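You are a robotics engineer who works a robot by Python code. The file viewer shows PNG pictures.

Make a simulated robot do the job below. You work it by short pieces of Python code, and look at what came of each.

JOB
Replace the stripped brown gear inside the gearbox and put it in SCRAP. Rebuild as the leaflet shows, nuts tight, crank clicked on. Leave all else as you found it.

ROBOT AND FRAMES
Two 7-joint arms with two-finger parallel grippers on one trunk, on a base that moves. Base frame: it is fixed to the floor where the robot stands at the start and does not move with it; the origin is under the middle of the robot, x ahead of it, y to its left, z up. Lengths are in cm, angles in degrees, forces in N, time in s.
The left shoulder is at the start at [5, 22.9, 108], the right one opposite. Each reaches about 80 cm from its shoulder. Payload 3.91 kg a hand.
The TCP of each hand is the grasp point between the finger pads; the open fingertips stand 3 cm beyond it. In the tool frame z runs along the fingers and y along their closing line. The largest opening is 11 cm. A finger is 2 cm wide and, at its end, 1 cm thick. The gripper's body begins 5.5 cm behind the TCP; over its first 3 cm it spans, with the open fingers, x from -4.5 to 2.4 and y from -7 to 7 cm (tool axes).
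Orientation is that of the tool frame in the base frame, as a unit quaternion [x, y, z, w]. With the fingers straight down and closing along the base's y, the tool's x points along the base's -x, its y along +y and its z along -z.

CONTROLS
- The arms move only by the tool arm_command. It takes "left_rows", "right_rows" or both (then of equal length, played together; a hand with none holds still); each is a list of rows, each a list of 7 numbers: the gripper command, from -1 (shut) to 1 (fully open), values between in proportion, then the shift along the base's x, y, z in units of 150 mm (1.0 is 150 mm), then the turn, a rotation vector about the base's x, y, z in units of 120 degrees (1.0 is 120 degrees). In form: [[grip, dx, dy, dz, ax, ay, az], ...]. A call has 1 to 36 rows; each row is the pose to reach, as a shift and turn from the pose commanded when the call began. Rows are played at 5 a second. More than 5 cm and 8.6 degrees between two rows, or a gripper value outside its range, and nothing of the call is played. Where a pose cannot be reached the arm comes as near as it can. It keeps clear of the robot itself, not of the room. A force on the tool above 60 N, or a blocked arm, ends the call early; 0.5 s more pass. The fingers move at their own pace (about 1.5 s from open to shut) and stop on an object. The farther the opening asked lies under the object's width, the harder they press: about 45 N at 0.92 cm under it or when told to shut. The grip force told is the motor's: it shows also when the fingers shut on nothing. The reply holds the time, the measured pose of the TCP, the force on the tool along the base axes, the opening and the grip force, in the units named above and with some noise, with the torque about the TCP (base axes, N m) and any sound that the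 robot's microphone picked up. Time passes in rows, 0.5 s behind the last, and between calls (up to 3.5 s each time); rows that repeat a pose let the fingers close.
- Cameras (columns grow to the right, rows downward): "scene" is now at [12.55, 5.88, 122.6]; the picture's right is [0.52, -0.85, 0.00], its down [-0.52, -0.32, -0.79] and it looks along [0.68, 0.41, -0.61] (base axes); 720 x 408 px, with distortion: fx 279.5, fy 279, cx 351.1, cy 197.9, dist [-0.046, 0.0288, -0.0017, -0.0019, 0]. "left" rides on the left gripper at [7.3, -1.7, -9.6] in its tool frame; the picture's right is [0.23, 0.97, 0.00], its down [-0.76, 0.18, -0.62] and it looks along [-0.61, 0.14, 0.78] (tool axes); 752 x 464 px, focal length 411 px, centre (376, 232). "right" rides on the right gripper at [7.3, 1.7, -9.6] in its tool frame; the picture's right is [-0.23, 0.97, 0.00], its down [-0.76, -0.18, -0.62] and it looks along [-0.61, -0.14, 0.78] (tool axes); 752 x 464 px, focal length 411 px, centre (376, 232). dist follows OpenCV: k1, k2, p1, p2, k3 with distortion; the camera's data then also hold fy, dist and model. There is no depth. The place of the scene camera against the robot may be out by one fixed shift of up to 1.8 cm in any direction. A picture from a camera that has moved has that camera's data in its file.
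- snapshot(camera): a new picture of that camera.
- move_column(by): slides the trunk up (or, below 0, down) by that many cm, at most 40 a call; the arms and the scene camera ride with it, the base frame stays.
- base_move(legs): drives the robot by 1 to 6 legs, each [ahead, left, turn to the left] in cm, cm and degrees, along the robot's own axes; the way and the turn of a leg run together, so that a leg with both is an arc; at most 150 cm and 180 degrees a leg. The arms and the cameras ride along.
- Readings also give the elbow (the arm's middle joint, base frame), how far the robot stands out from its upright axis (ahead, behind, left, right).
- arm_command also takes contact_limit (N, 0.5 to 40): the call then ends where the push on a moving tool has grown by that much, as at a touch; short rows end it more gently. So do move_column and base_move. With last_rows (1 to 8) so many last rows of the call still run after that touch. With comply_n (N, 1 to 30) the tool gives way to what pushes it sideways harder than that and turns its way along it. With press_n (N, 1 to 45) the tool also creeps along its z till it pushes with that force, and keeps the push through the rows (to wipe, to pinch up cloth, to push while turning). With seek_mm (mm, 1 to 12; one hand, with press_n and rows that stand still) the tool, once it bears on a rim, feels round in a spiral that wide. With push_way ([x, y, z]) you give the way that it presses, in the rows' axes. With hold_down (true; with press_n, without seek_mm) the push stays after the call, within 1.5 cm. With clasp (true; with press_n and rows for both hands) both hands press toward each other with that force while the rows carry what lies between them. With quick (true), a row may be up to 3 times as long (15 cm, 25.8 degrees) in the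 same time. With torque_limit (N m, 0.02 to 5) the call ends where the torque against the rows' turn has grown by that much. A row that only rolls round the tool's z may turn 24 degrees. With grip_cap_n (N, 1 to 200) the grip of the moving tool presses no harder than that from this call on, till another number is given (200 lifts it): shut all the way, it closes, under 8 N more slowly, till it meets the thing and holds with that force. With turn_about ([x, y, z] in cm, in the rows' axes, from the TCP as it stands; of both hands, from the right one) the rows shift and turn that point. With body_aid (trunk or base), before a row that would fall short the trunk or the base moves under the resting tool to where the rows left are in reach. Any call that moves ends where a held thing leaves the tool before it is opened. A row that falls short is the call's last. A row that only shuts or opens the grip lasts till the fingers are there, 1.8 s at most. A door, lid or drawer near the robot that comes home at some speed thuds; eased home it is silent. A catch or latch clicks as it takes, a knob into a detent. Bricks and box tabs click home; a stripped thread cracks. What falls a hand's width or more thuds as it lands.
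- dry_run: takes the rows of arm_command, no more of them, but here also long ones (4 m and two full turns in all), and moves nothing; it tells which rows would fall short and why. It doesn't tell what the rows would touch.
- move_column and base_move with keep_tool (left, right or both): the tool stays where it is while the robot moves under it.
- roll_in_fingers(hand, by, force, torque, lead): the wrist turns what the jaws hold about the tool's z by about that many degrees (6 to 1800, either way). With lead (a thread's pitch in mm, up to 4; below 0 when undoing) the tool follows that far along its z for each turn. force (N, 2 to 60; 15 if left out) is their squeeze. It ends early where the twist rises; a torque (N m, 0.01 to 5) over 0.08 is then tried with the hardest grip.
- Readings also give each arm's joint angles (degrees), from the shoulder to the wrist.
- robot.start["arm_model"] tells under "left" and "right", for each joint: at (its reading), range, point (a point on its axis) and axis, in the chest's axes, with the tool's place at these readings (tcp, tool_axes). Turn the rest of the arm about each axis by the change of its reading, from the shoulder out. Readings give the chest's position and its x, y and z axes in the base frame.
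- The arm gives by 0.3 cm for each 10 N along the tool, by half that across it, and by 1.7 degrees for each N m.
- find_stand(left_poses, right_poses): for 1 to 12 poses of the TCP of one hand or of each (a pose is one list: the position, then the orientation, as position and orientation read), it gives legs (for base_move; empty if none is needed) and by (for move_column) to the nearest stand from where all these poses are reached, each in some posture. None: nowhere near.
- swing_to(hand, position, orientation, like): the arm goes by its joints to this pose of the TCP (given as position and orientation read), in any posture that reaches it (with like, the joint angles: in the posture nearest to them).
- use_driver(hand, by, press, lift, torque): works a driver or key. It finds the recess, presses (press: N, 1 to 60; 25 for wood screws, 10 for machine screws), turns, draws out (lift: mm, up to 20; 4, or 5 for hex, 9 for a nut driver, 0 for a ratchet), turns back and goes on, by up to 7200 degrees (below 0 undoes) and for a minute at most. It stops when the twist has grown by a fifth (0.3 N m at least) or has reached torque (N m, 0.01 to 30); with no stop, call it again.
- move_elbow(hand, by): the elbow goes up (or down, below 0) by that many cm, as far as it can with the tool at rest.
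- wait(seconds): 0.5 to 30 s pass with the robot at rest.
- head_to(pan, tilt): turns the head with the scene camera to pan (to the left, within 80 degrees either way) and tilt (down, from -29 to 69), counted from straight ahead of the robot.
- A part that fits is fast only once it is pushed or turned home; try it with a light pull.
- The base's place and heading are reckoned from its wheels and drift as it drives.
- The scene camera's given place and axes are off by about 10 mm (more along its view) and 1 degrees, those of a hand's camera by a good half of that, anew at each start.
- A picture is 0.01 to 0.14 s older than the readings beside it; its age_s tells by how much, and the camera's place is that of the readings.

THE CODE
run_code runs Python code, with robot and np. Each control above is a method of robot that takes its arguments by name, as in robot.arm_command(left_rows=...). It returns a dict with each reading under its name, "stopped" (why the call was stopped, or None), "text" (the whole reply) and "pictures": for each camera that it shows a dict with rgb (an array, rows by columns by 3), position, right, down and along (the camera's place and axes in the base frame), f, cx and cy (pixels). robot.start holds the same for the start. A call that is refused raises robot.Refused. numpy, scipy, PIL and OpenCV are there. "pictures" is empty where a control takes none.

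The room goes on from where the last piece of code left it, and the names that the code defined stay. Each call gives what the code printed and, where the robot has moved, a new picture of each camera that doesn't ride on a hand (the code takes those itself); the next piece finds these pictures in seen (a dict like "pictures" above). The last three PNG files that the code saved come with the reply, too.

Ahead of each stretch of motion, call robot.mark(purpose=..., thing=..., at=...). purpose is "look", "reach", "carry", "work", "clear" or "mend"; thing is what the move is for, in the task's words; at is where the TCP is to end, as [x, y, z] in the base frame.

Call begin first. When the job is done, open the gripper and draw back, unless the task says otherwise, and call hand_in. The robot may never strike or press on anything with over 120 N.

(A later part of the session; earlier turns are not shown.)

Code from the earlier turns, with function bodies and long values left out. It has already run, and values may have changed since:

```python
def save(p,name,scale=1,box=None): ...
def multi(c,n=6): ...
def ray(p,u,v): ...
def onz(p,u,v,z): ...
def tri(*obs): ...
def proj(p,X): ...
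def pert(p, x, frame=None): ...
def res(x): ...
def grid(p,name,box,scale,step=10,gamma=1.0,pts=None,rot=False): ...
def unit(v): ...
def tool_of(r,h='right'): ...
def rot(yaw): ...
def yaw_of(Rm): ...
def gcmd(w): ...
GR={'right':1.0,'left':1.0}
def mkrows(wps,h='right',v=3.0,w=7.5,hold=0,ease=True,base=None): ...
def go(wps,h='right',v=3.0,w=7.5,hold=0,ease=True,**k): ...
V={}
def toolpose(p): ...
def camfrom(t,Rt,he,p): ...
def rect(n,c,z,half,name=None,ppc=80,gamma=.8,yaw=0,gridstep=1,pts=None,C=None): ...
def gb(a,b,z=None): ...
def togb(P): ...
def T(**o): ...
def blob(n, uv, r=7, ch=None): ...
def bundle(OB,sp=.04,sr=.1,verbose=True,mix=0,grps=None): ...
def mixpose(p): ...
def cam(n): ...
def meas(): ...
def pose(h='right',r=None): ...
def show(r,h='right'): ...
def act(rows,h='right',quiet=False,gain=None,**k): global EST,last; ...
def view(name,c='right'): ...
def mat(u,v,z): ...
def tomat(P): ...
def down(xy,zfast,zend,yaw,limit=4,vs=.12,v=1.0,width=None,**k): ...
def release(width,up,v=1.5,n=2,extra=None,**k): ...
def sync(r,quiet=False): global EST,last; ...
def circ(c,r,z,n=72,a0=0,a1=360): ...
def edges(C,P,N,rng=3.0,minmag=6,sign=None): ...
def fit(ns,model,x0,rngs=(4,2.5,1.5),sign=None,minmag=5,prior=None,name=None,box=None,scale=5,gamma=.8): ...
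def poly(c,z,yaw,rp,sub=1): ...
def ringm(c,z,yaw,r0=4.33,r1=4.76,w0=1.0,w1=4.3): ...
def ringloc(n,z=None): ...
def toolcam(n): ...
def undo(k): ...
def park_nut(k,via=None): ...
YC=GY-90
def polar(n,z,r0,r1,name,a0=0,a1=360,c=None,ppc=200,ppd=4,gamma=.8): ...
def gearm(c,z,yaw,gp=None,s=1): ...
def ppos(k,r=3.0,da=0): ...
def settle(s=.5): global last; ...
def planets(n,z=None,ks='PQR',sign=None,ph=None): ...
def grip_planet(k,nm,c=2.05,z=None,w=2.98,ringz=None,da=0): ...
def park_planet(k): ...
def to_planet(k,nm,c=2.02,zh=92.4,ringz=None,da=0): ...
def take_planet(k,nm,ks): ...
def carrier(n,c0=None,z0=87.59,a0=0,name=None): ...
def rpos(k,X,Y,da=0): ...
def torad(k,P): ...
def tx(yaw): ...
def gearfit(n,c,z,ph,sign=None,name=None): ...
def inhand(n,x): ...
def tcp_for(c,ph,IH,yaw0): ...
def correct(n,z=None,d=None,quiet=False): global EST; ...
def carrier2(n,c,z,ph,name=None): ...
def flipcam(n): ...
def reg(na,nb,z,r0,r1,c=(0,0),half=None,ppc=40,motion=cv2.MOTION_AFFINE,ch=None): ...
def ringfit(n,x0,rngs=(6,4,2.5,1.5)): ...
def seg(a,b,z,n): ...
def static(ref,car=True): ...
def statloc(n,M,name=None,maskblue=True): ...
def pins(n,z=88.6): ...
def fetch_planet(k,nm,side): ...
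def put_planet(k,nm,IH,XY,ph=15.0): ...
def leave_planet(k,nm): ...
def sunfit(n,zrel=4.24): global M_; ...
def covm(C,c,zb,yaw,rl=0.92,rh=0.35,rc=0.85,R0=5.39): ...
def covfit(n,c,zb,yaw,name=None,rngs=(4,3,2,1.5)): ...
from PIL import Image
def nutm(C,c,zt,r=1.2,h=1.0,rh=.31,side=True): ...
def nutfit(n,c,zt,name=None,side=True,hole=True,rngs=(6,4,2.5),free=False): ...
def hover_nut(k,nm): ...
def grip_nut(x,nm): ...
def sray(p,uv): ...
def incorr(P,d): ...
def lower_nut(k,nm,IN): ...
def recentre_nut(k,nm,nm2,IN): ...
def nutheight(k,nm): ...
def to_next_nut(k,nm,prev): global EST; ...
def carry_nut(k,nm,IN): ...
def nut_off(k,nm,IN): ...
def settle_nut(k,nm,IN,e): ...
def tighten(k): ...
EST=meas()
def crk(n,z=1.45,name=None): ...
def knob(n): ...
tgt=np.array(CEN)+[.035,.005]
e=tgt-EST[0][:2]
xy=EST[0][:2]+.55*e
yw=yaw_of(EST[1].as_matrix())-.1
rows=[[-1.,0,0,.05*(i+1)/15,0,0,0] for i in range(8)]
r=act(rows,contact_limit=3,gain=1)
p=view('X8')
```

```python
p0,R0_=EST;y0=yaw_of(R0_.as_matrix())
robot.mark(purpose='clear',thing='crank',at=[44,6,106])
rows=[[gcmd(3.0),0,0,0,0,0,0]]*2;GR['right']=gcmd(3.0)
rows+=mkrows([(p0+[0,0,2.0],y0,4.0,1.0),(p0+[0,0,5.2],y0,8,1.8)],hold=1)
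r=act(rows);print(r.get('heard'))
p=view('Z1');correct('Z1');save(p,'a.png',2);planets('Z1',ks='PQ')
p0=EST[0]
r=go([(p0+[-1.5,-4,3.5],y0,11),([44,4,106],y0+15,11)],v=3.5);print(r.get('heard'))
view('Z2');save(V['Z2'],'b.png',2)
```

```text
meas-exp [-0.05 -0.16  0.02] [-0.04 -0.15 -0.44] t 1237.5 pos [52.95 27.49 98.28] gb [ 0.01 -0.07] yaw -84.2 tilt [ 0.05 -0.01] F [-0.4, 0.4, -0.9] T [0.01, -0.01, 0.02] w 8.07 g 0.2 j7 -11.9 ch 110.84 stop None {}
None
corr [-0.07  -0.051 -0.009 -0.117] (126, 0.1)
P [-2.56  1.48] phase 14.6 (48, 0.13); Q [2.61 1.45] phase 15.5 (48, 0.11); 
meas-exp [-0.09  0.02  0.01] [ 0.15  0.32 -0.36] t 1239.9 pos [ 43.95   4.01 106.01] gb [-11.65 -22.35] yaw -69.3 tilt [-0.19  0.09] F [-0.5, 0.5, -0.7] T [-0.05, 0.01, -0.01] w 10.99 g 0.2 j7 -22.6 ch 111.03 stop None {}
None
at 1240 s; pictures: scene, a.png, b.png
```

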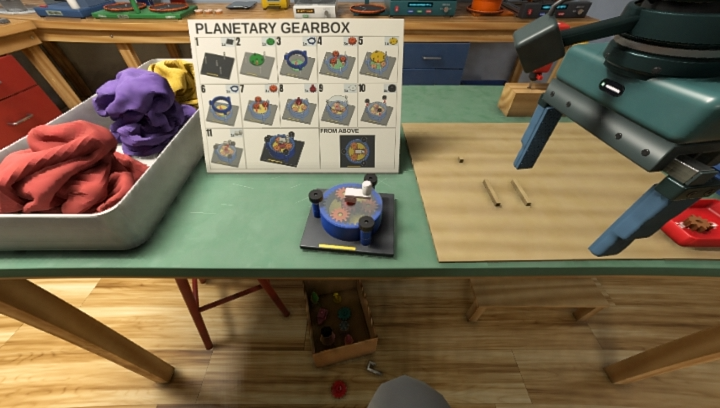

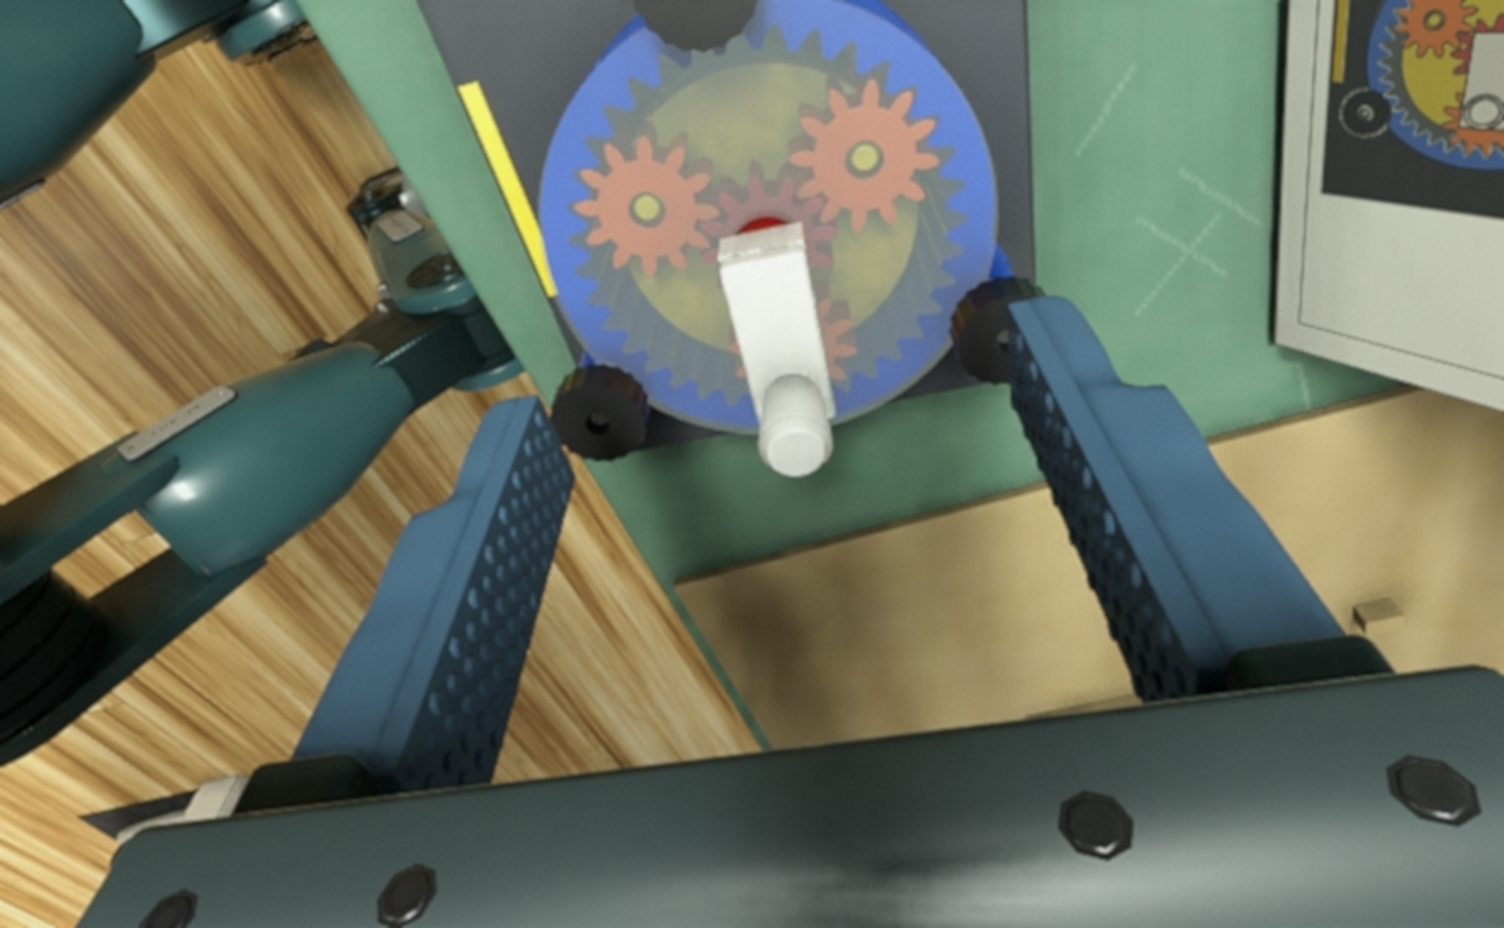

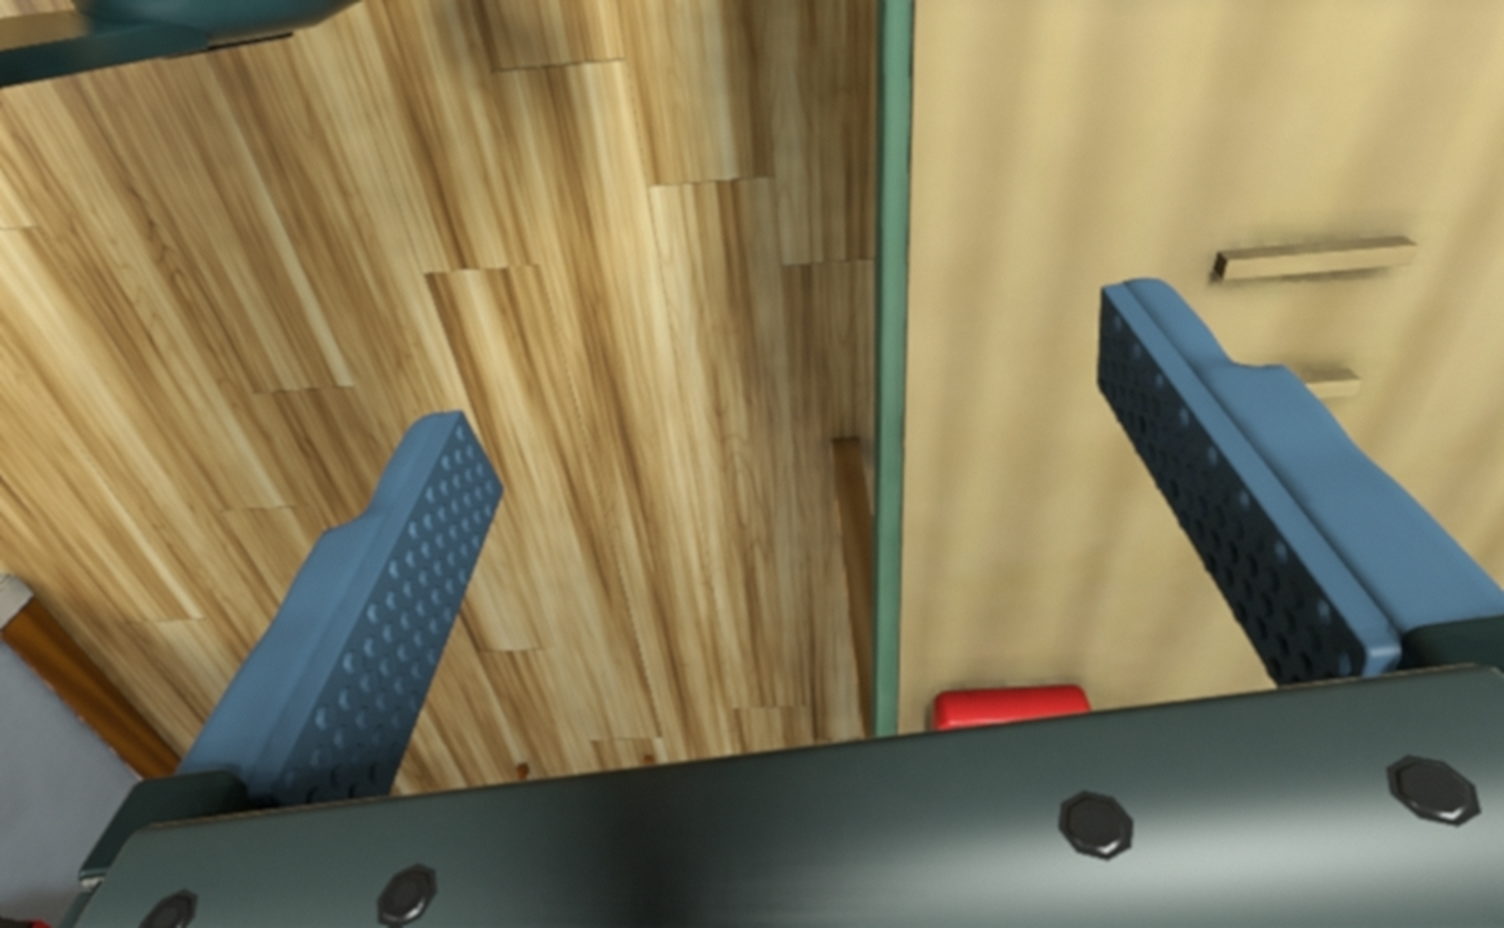

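```python
now=robot.snapshot(camera='scene')['pictures']['scene']
st=robot.start['pictures']['scene']
Image.fromarray(np.concatenate([st['rgb'],now['rgb']],0)).resize((1440,1632),Image.BICUBIC).save('a.png')
early=[k for k in ['S1','S2','S3','S4','S5'] if isinstance(globals().get(k),dict) and 'rgb' in globals()[k]];print(early)
if early: Image.fromarray(np.concatenate([globals()[k]['rgb'] for k in early[-2:]],0)).resize((1440,816*len(early[-2:])),Image.BICUBIC).save('b.png')
grid(now,'c.png',(285,160,720,270),3,step=0)
```

```text
['S1', 'S2', 'S3', 'S4', 'S5']
at 1240 s; pictures: a.png, b.png, c.png
```

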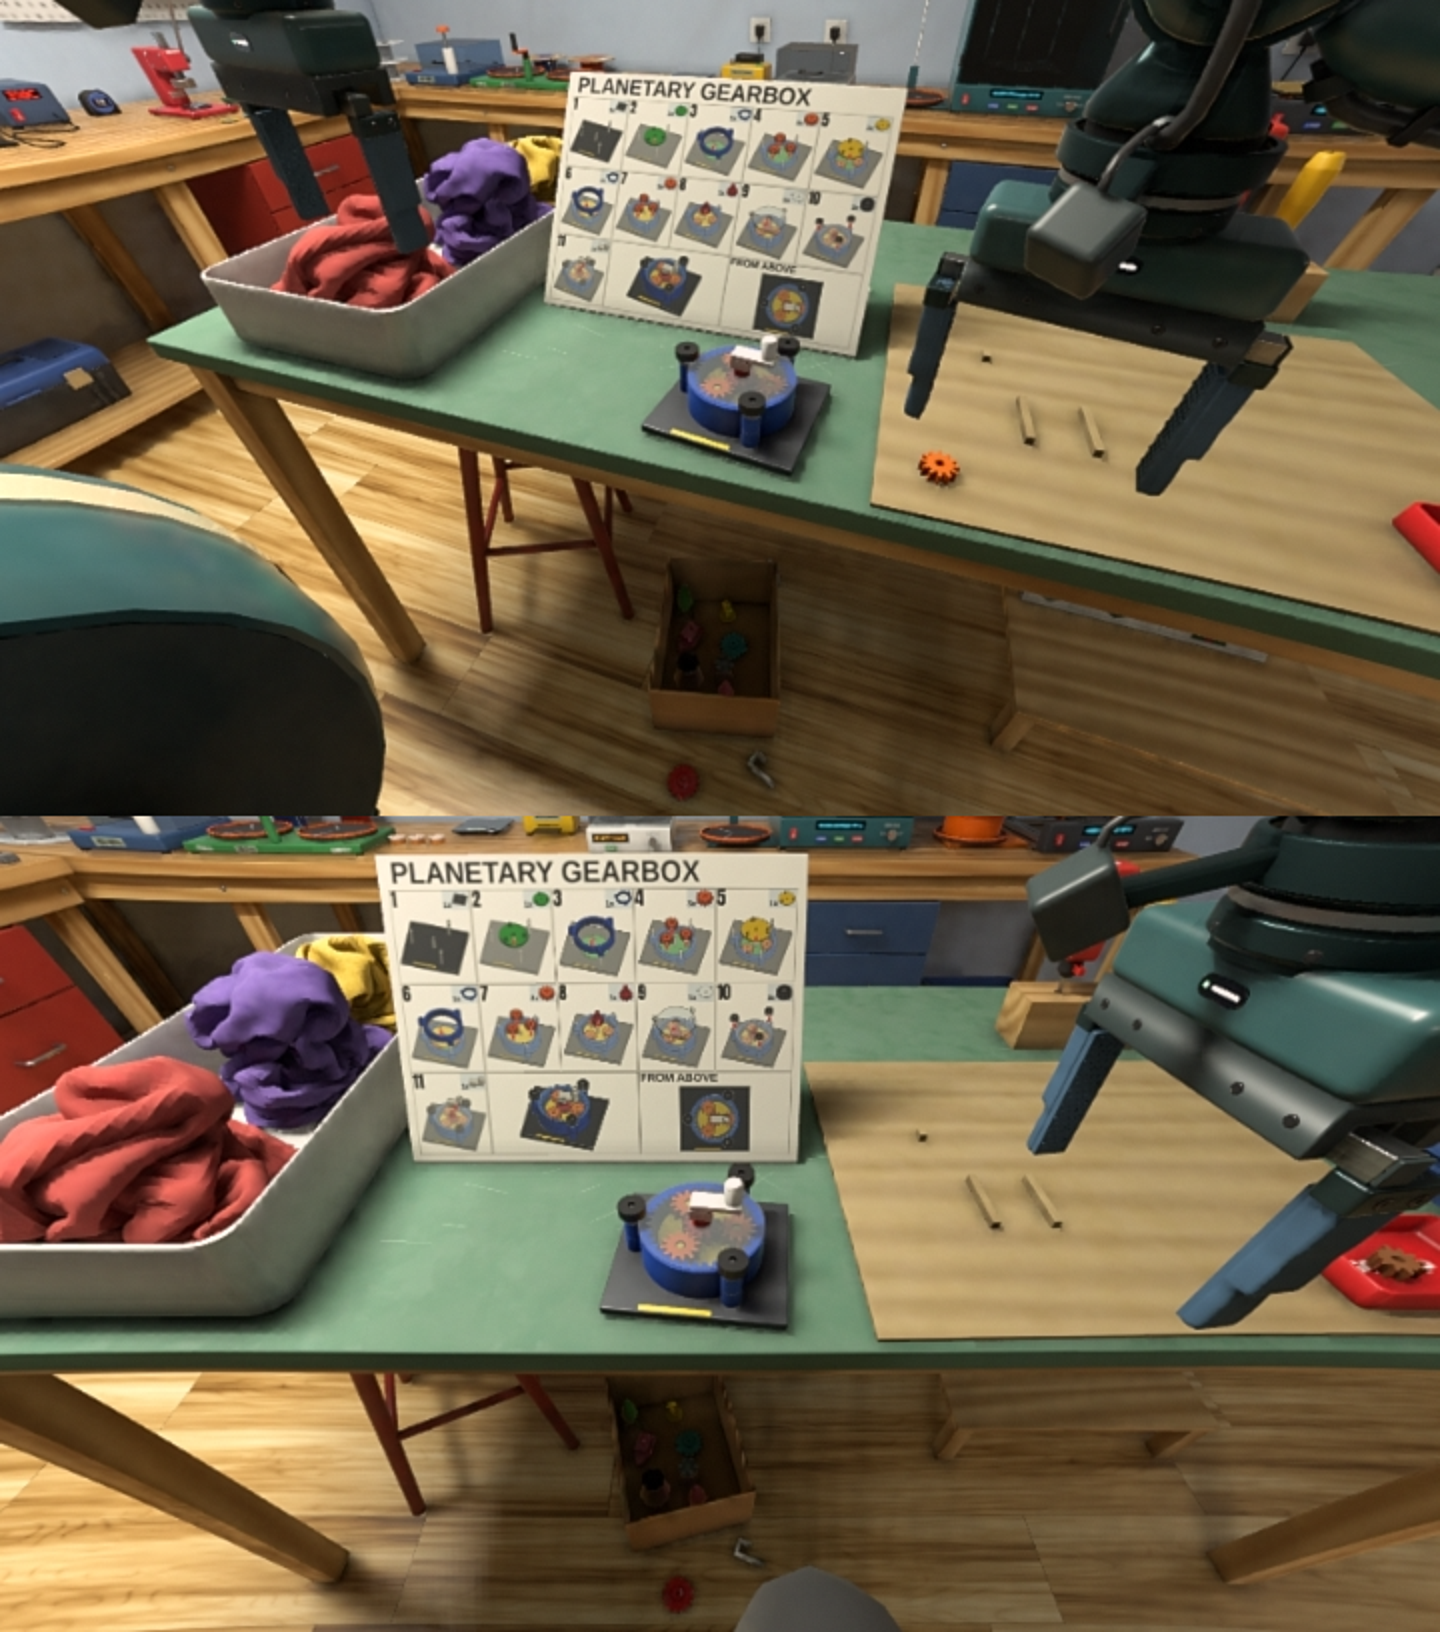

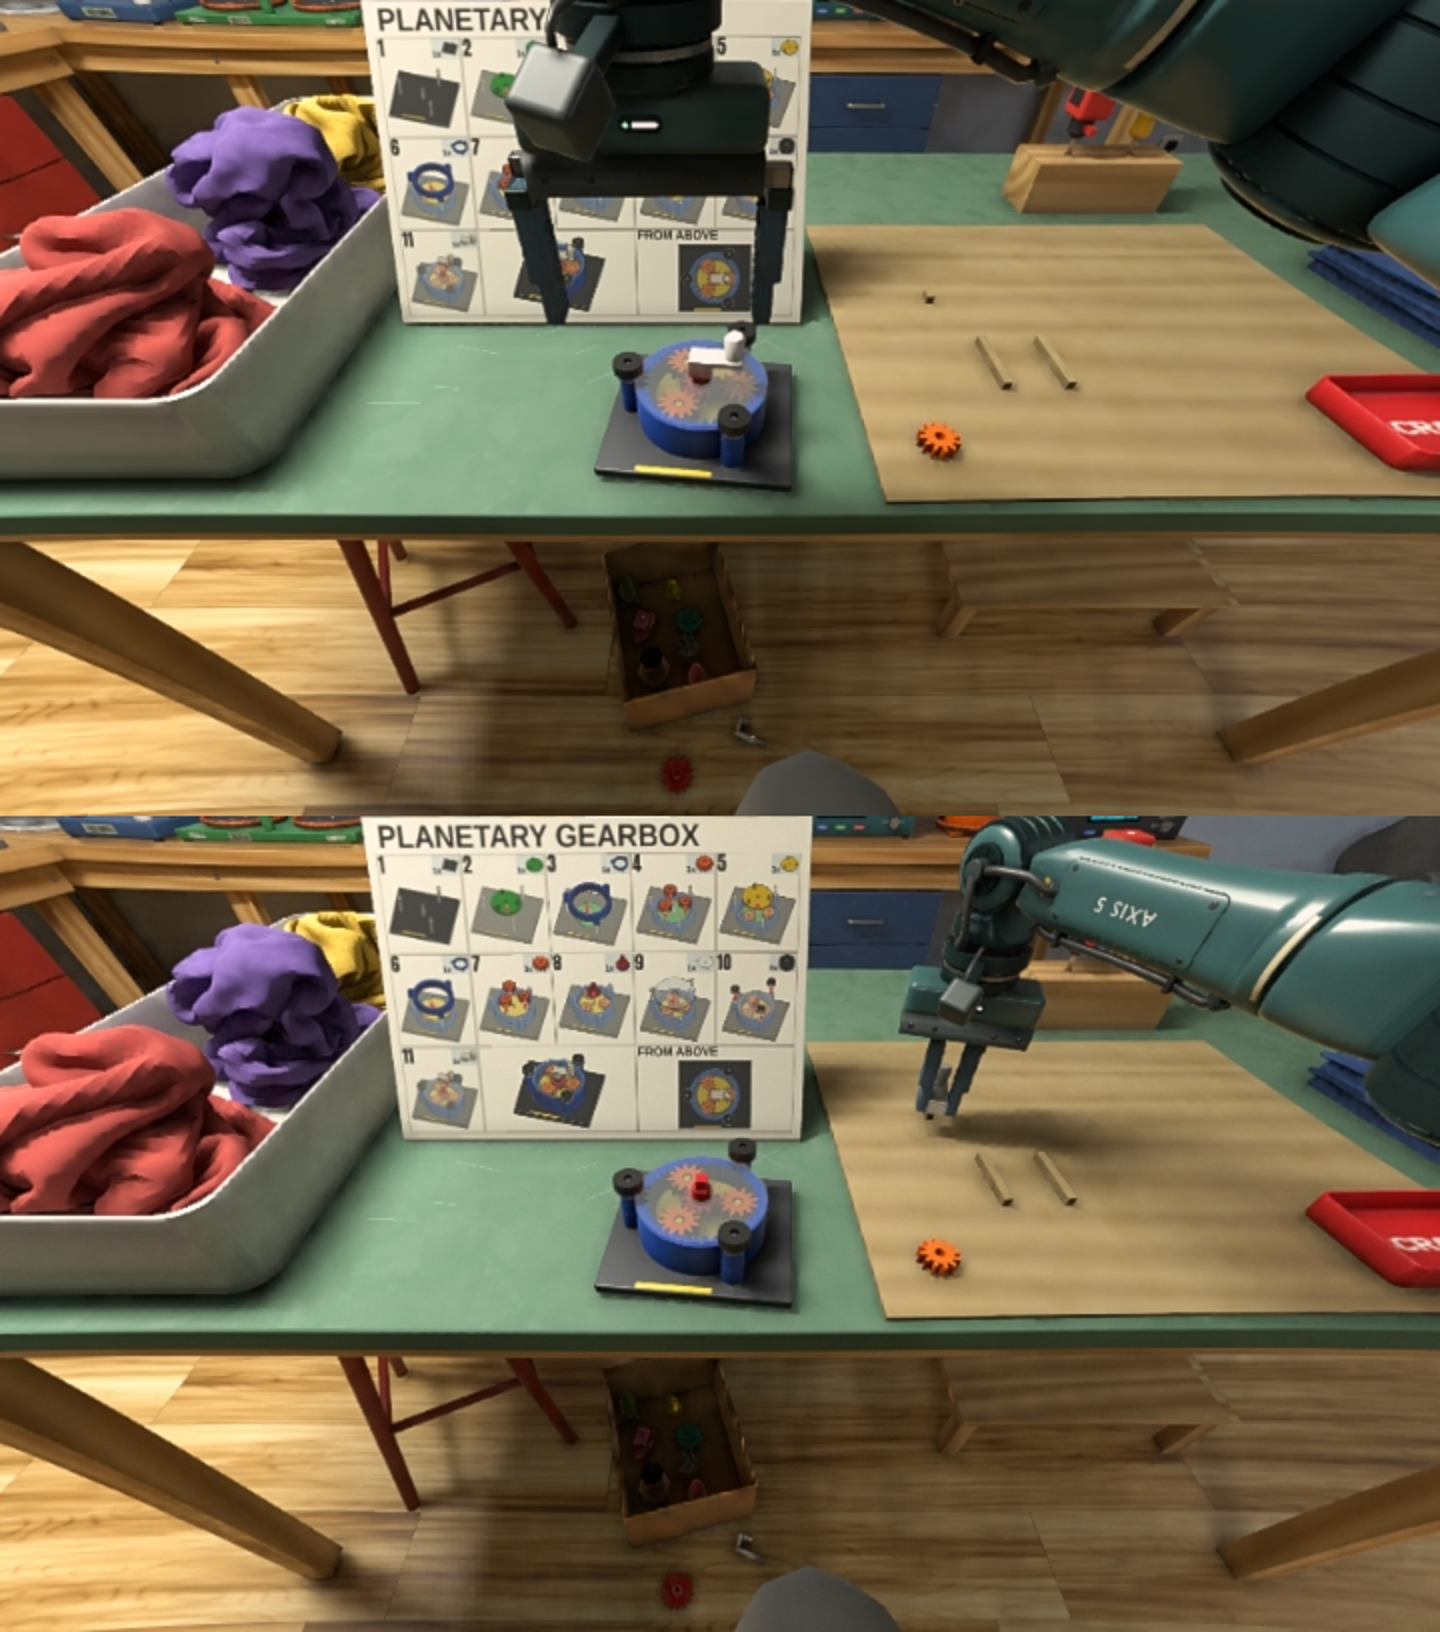

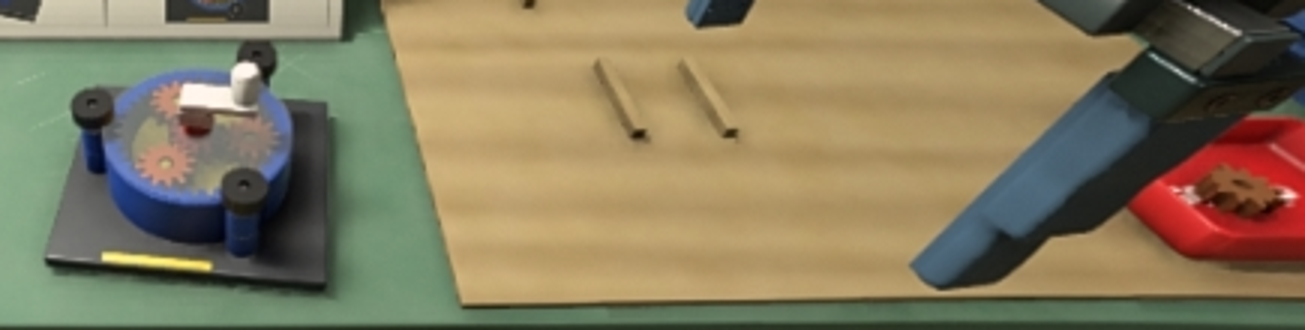

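Request:
hand_in()

```text
Handed in.
```

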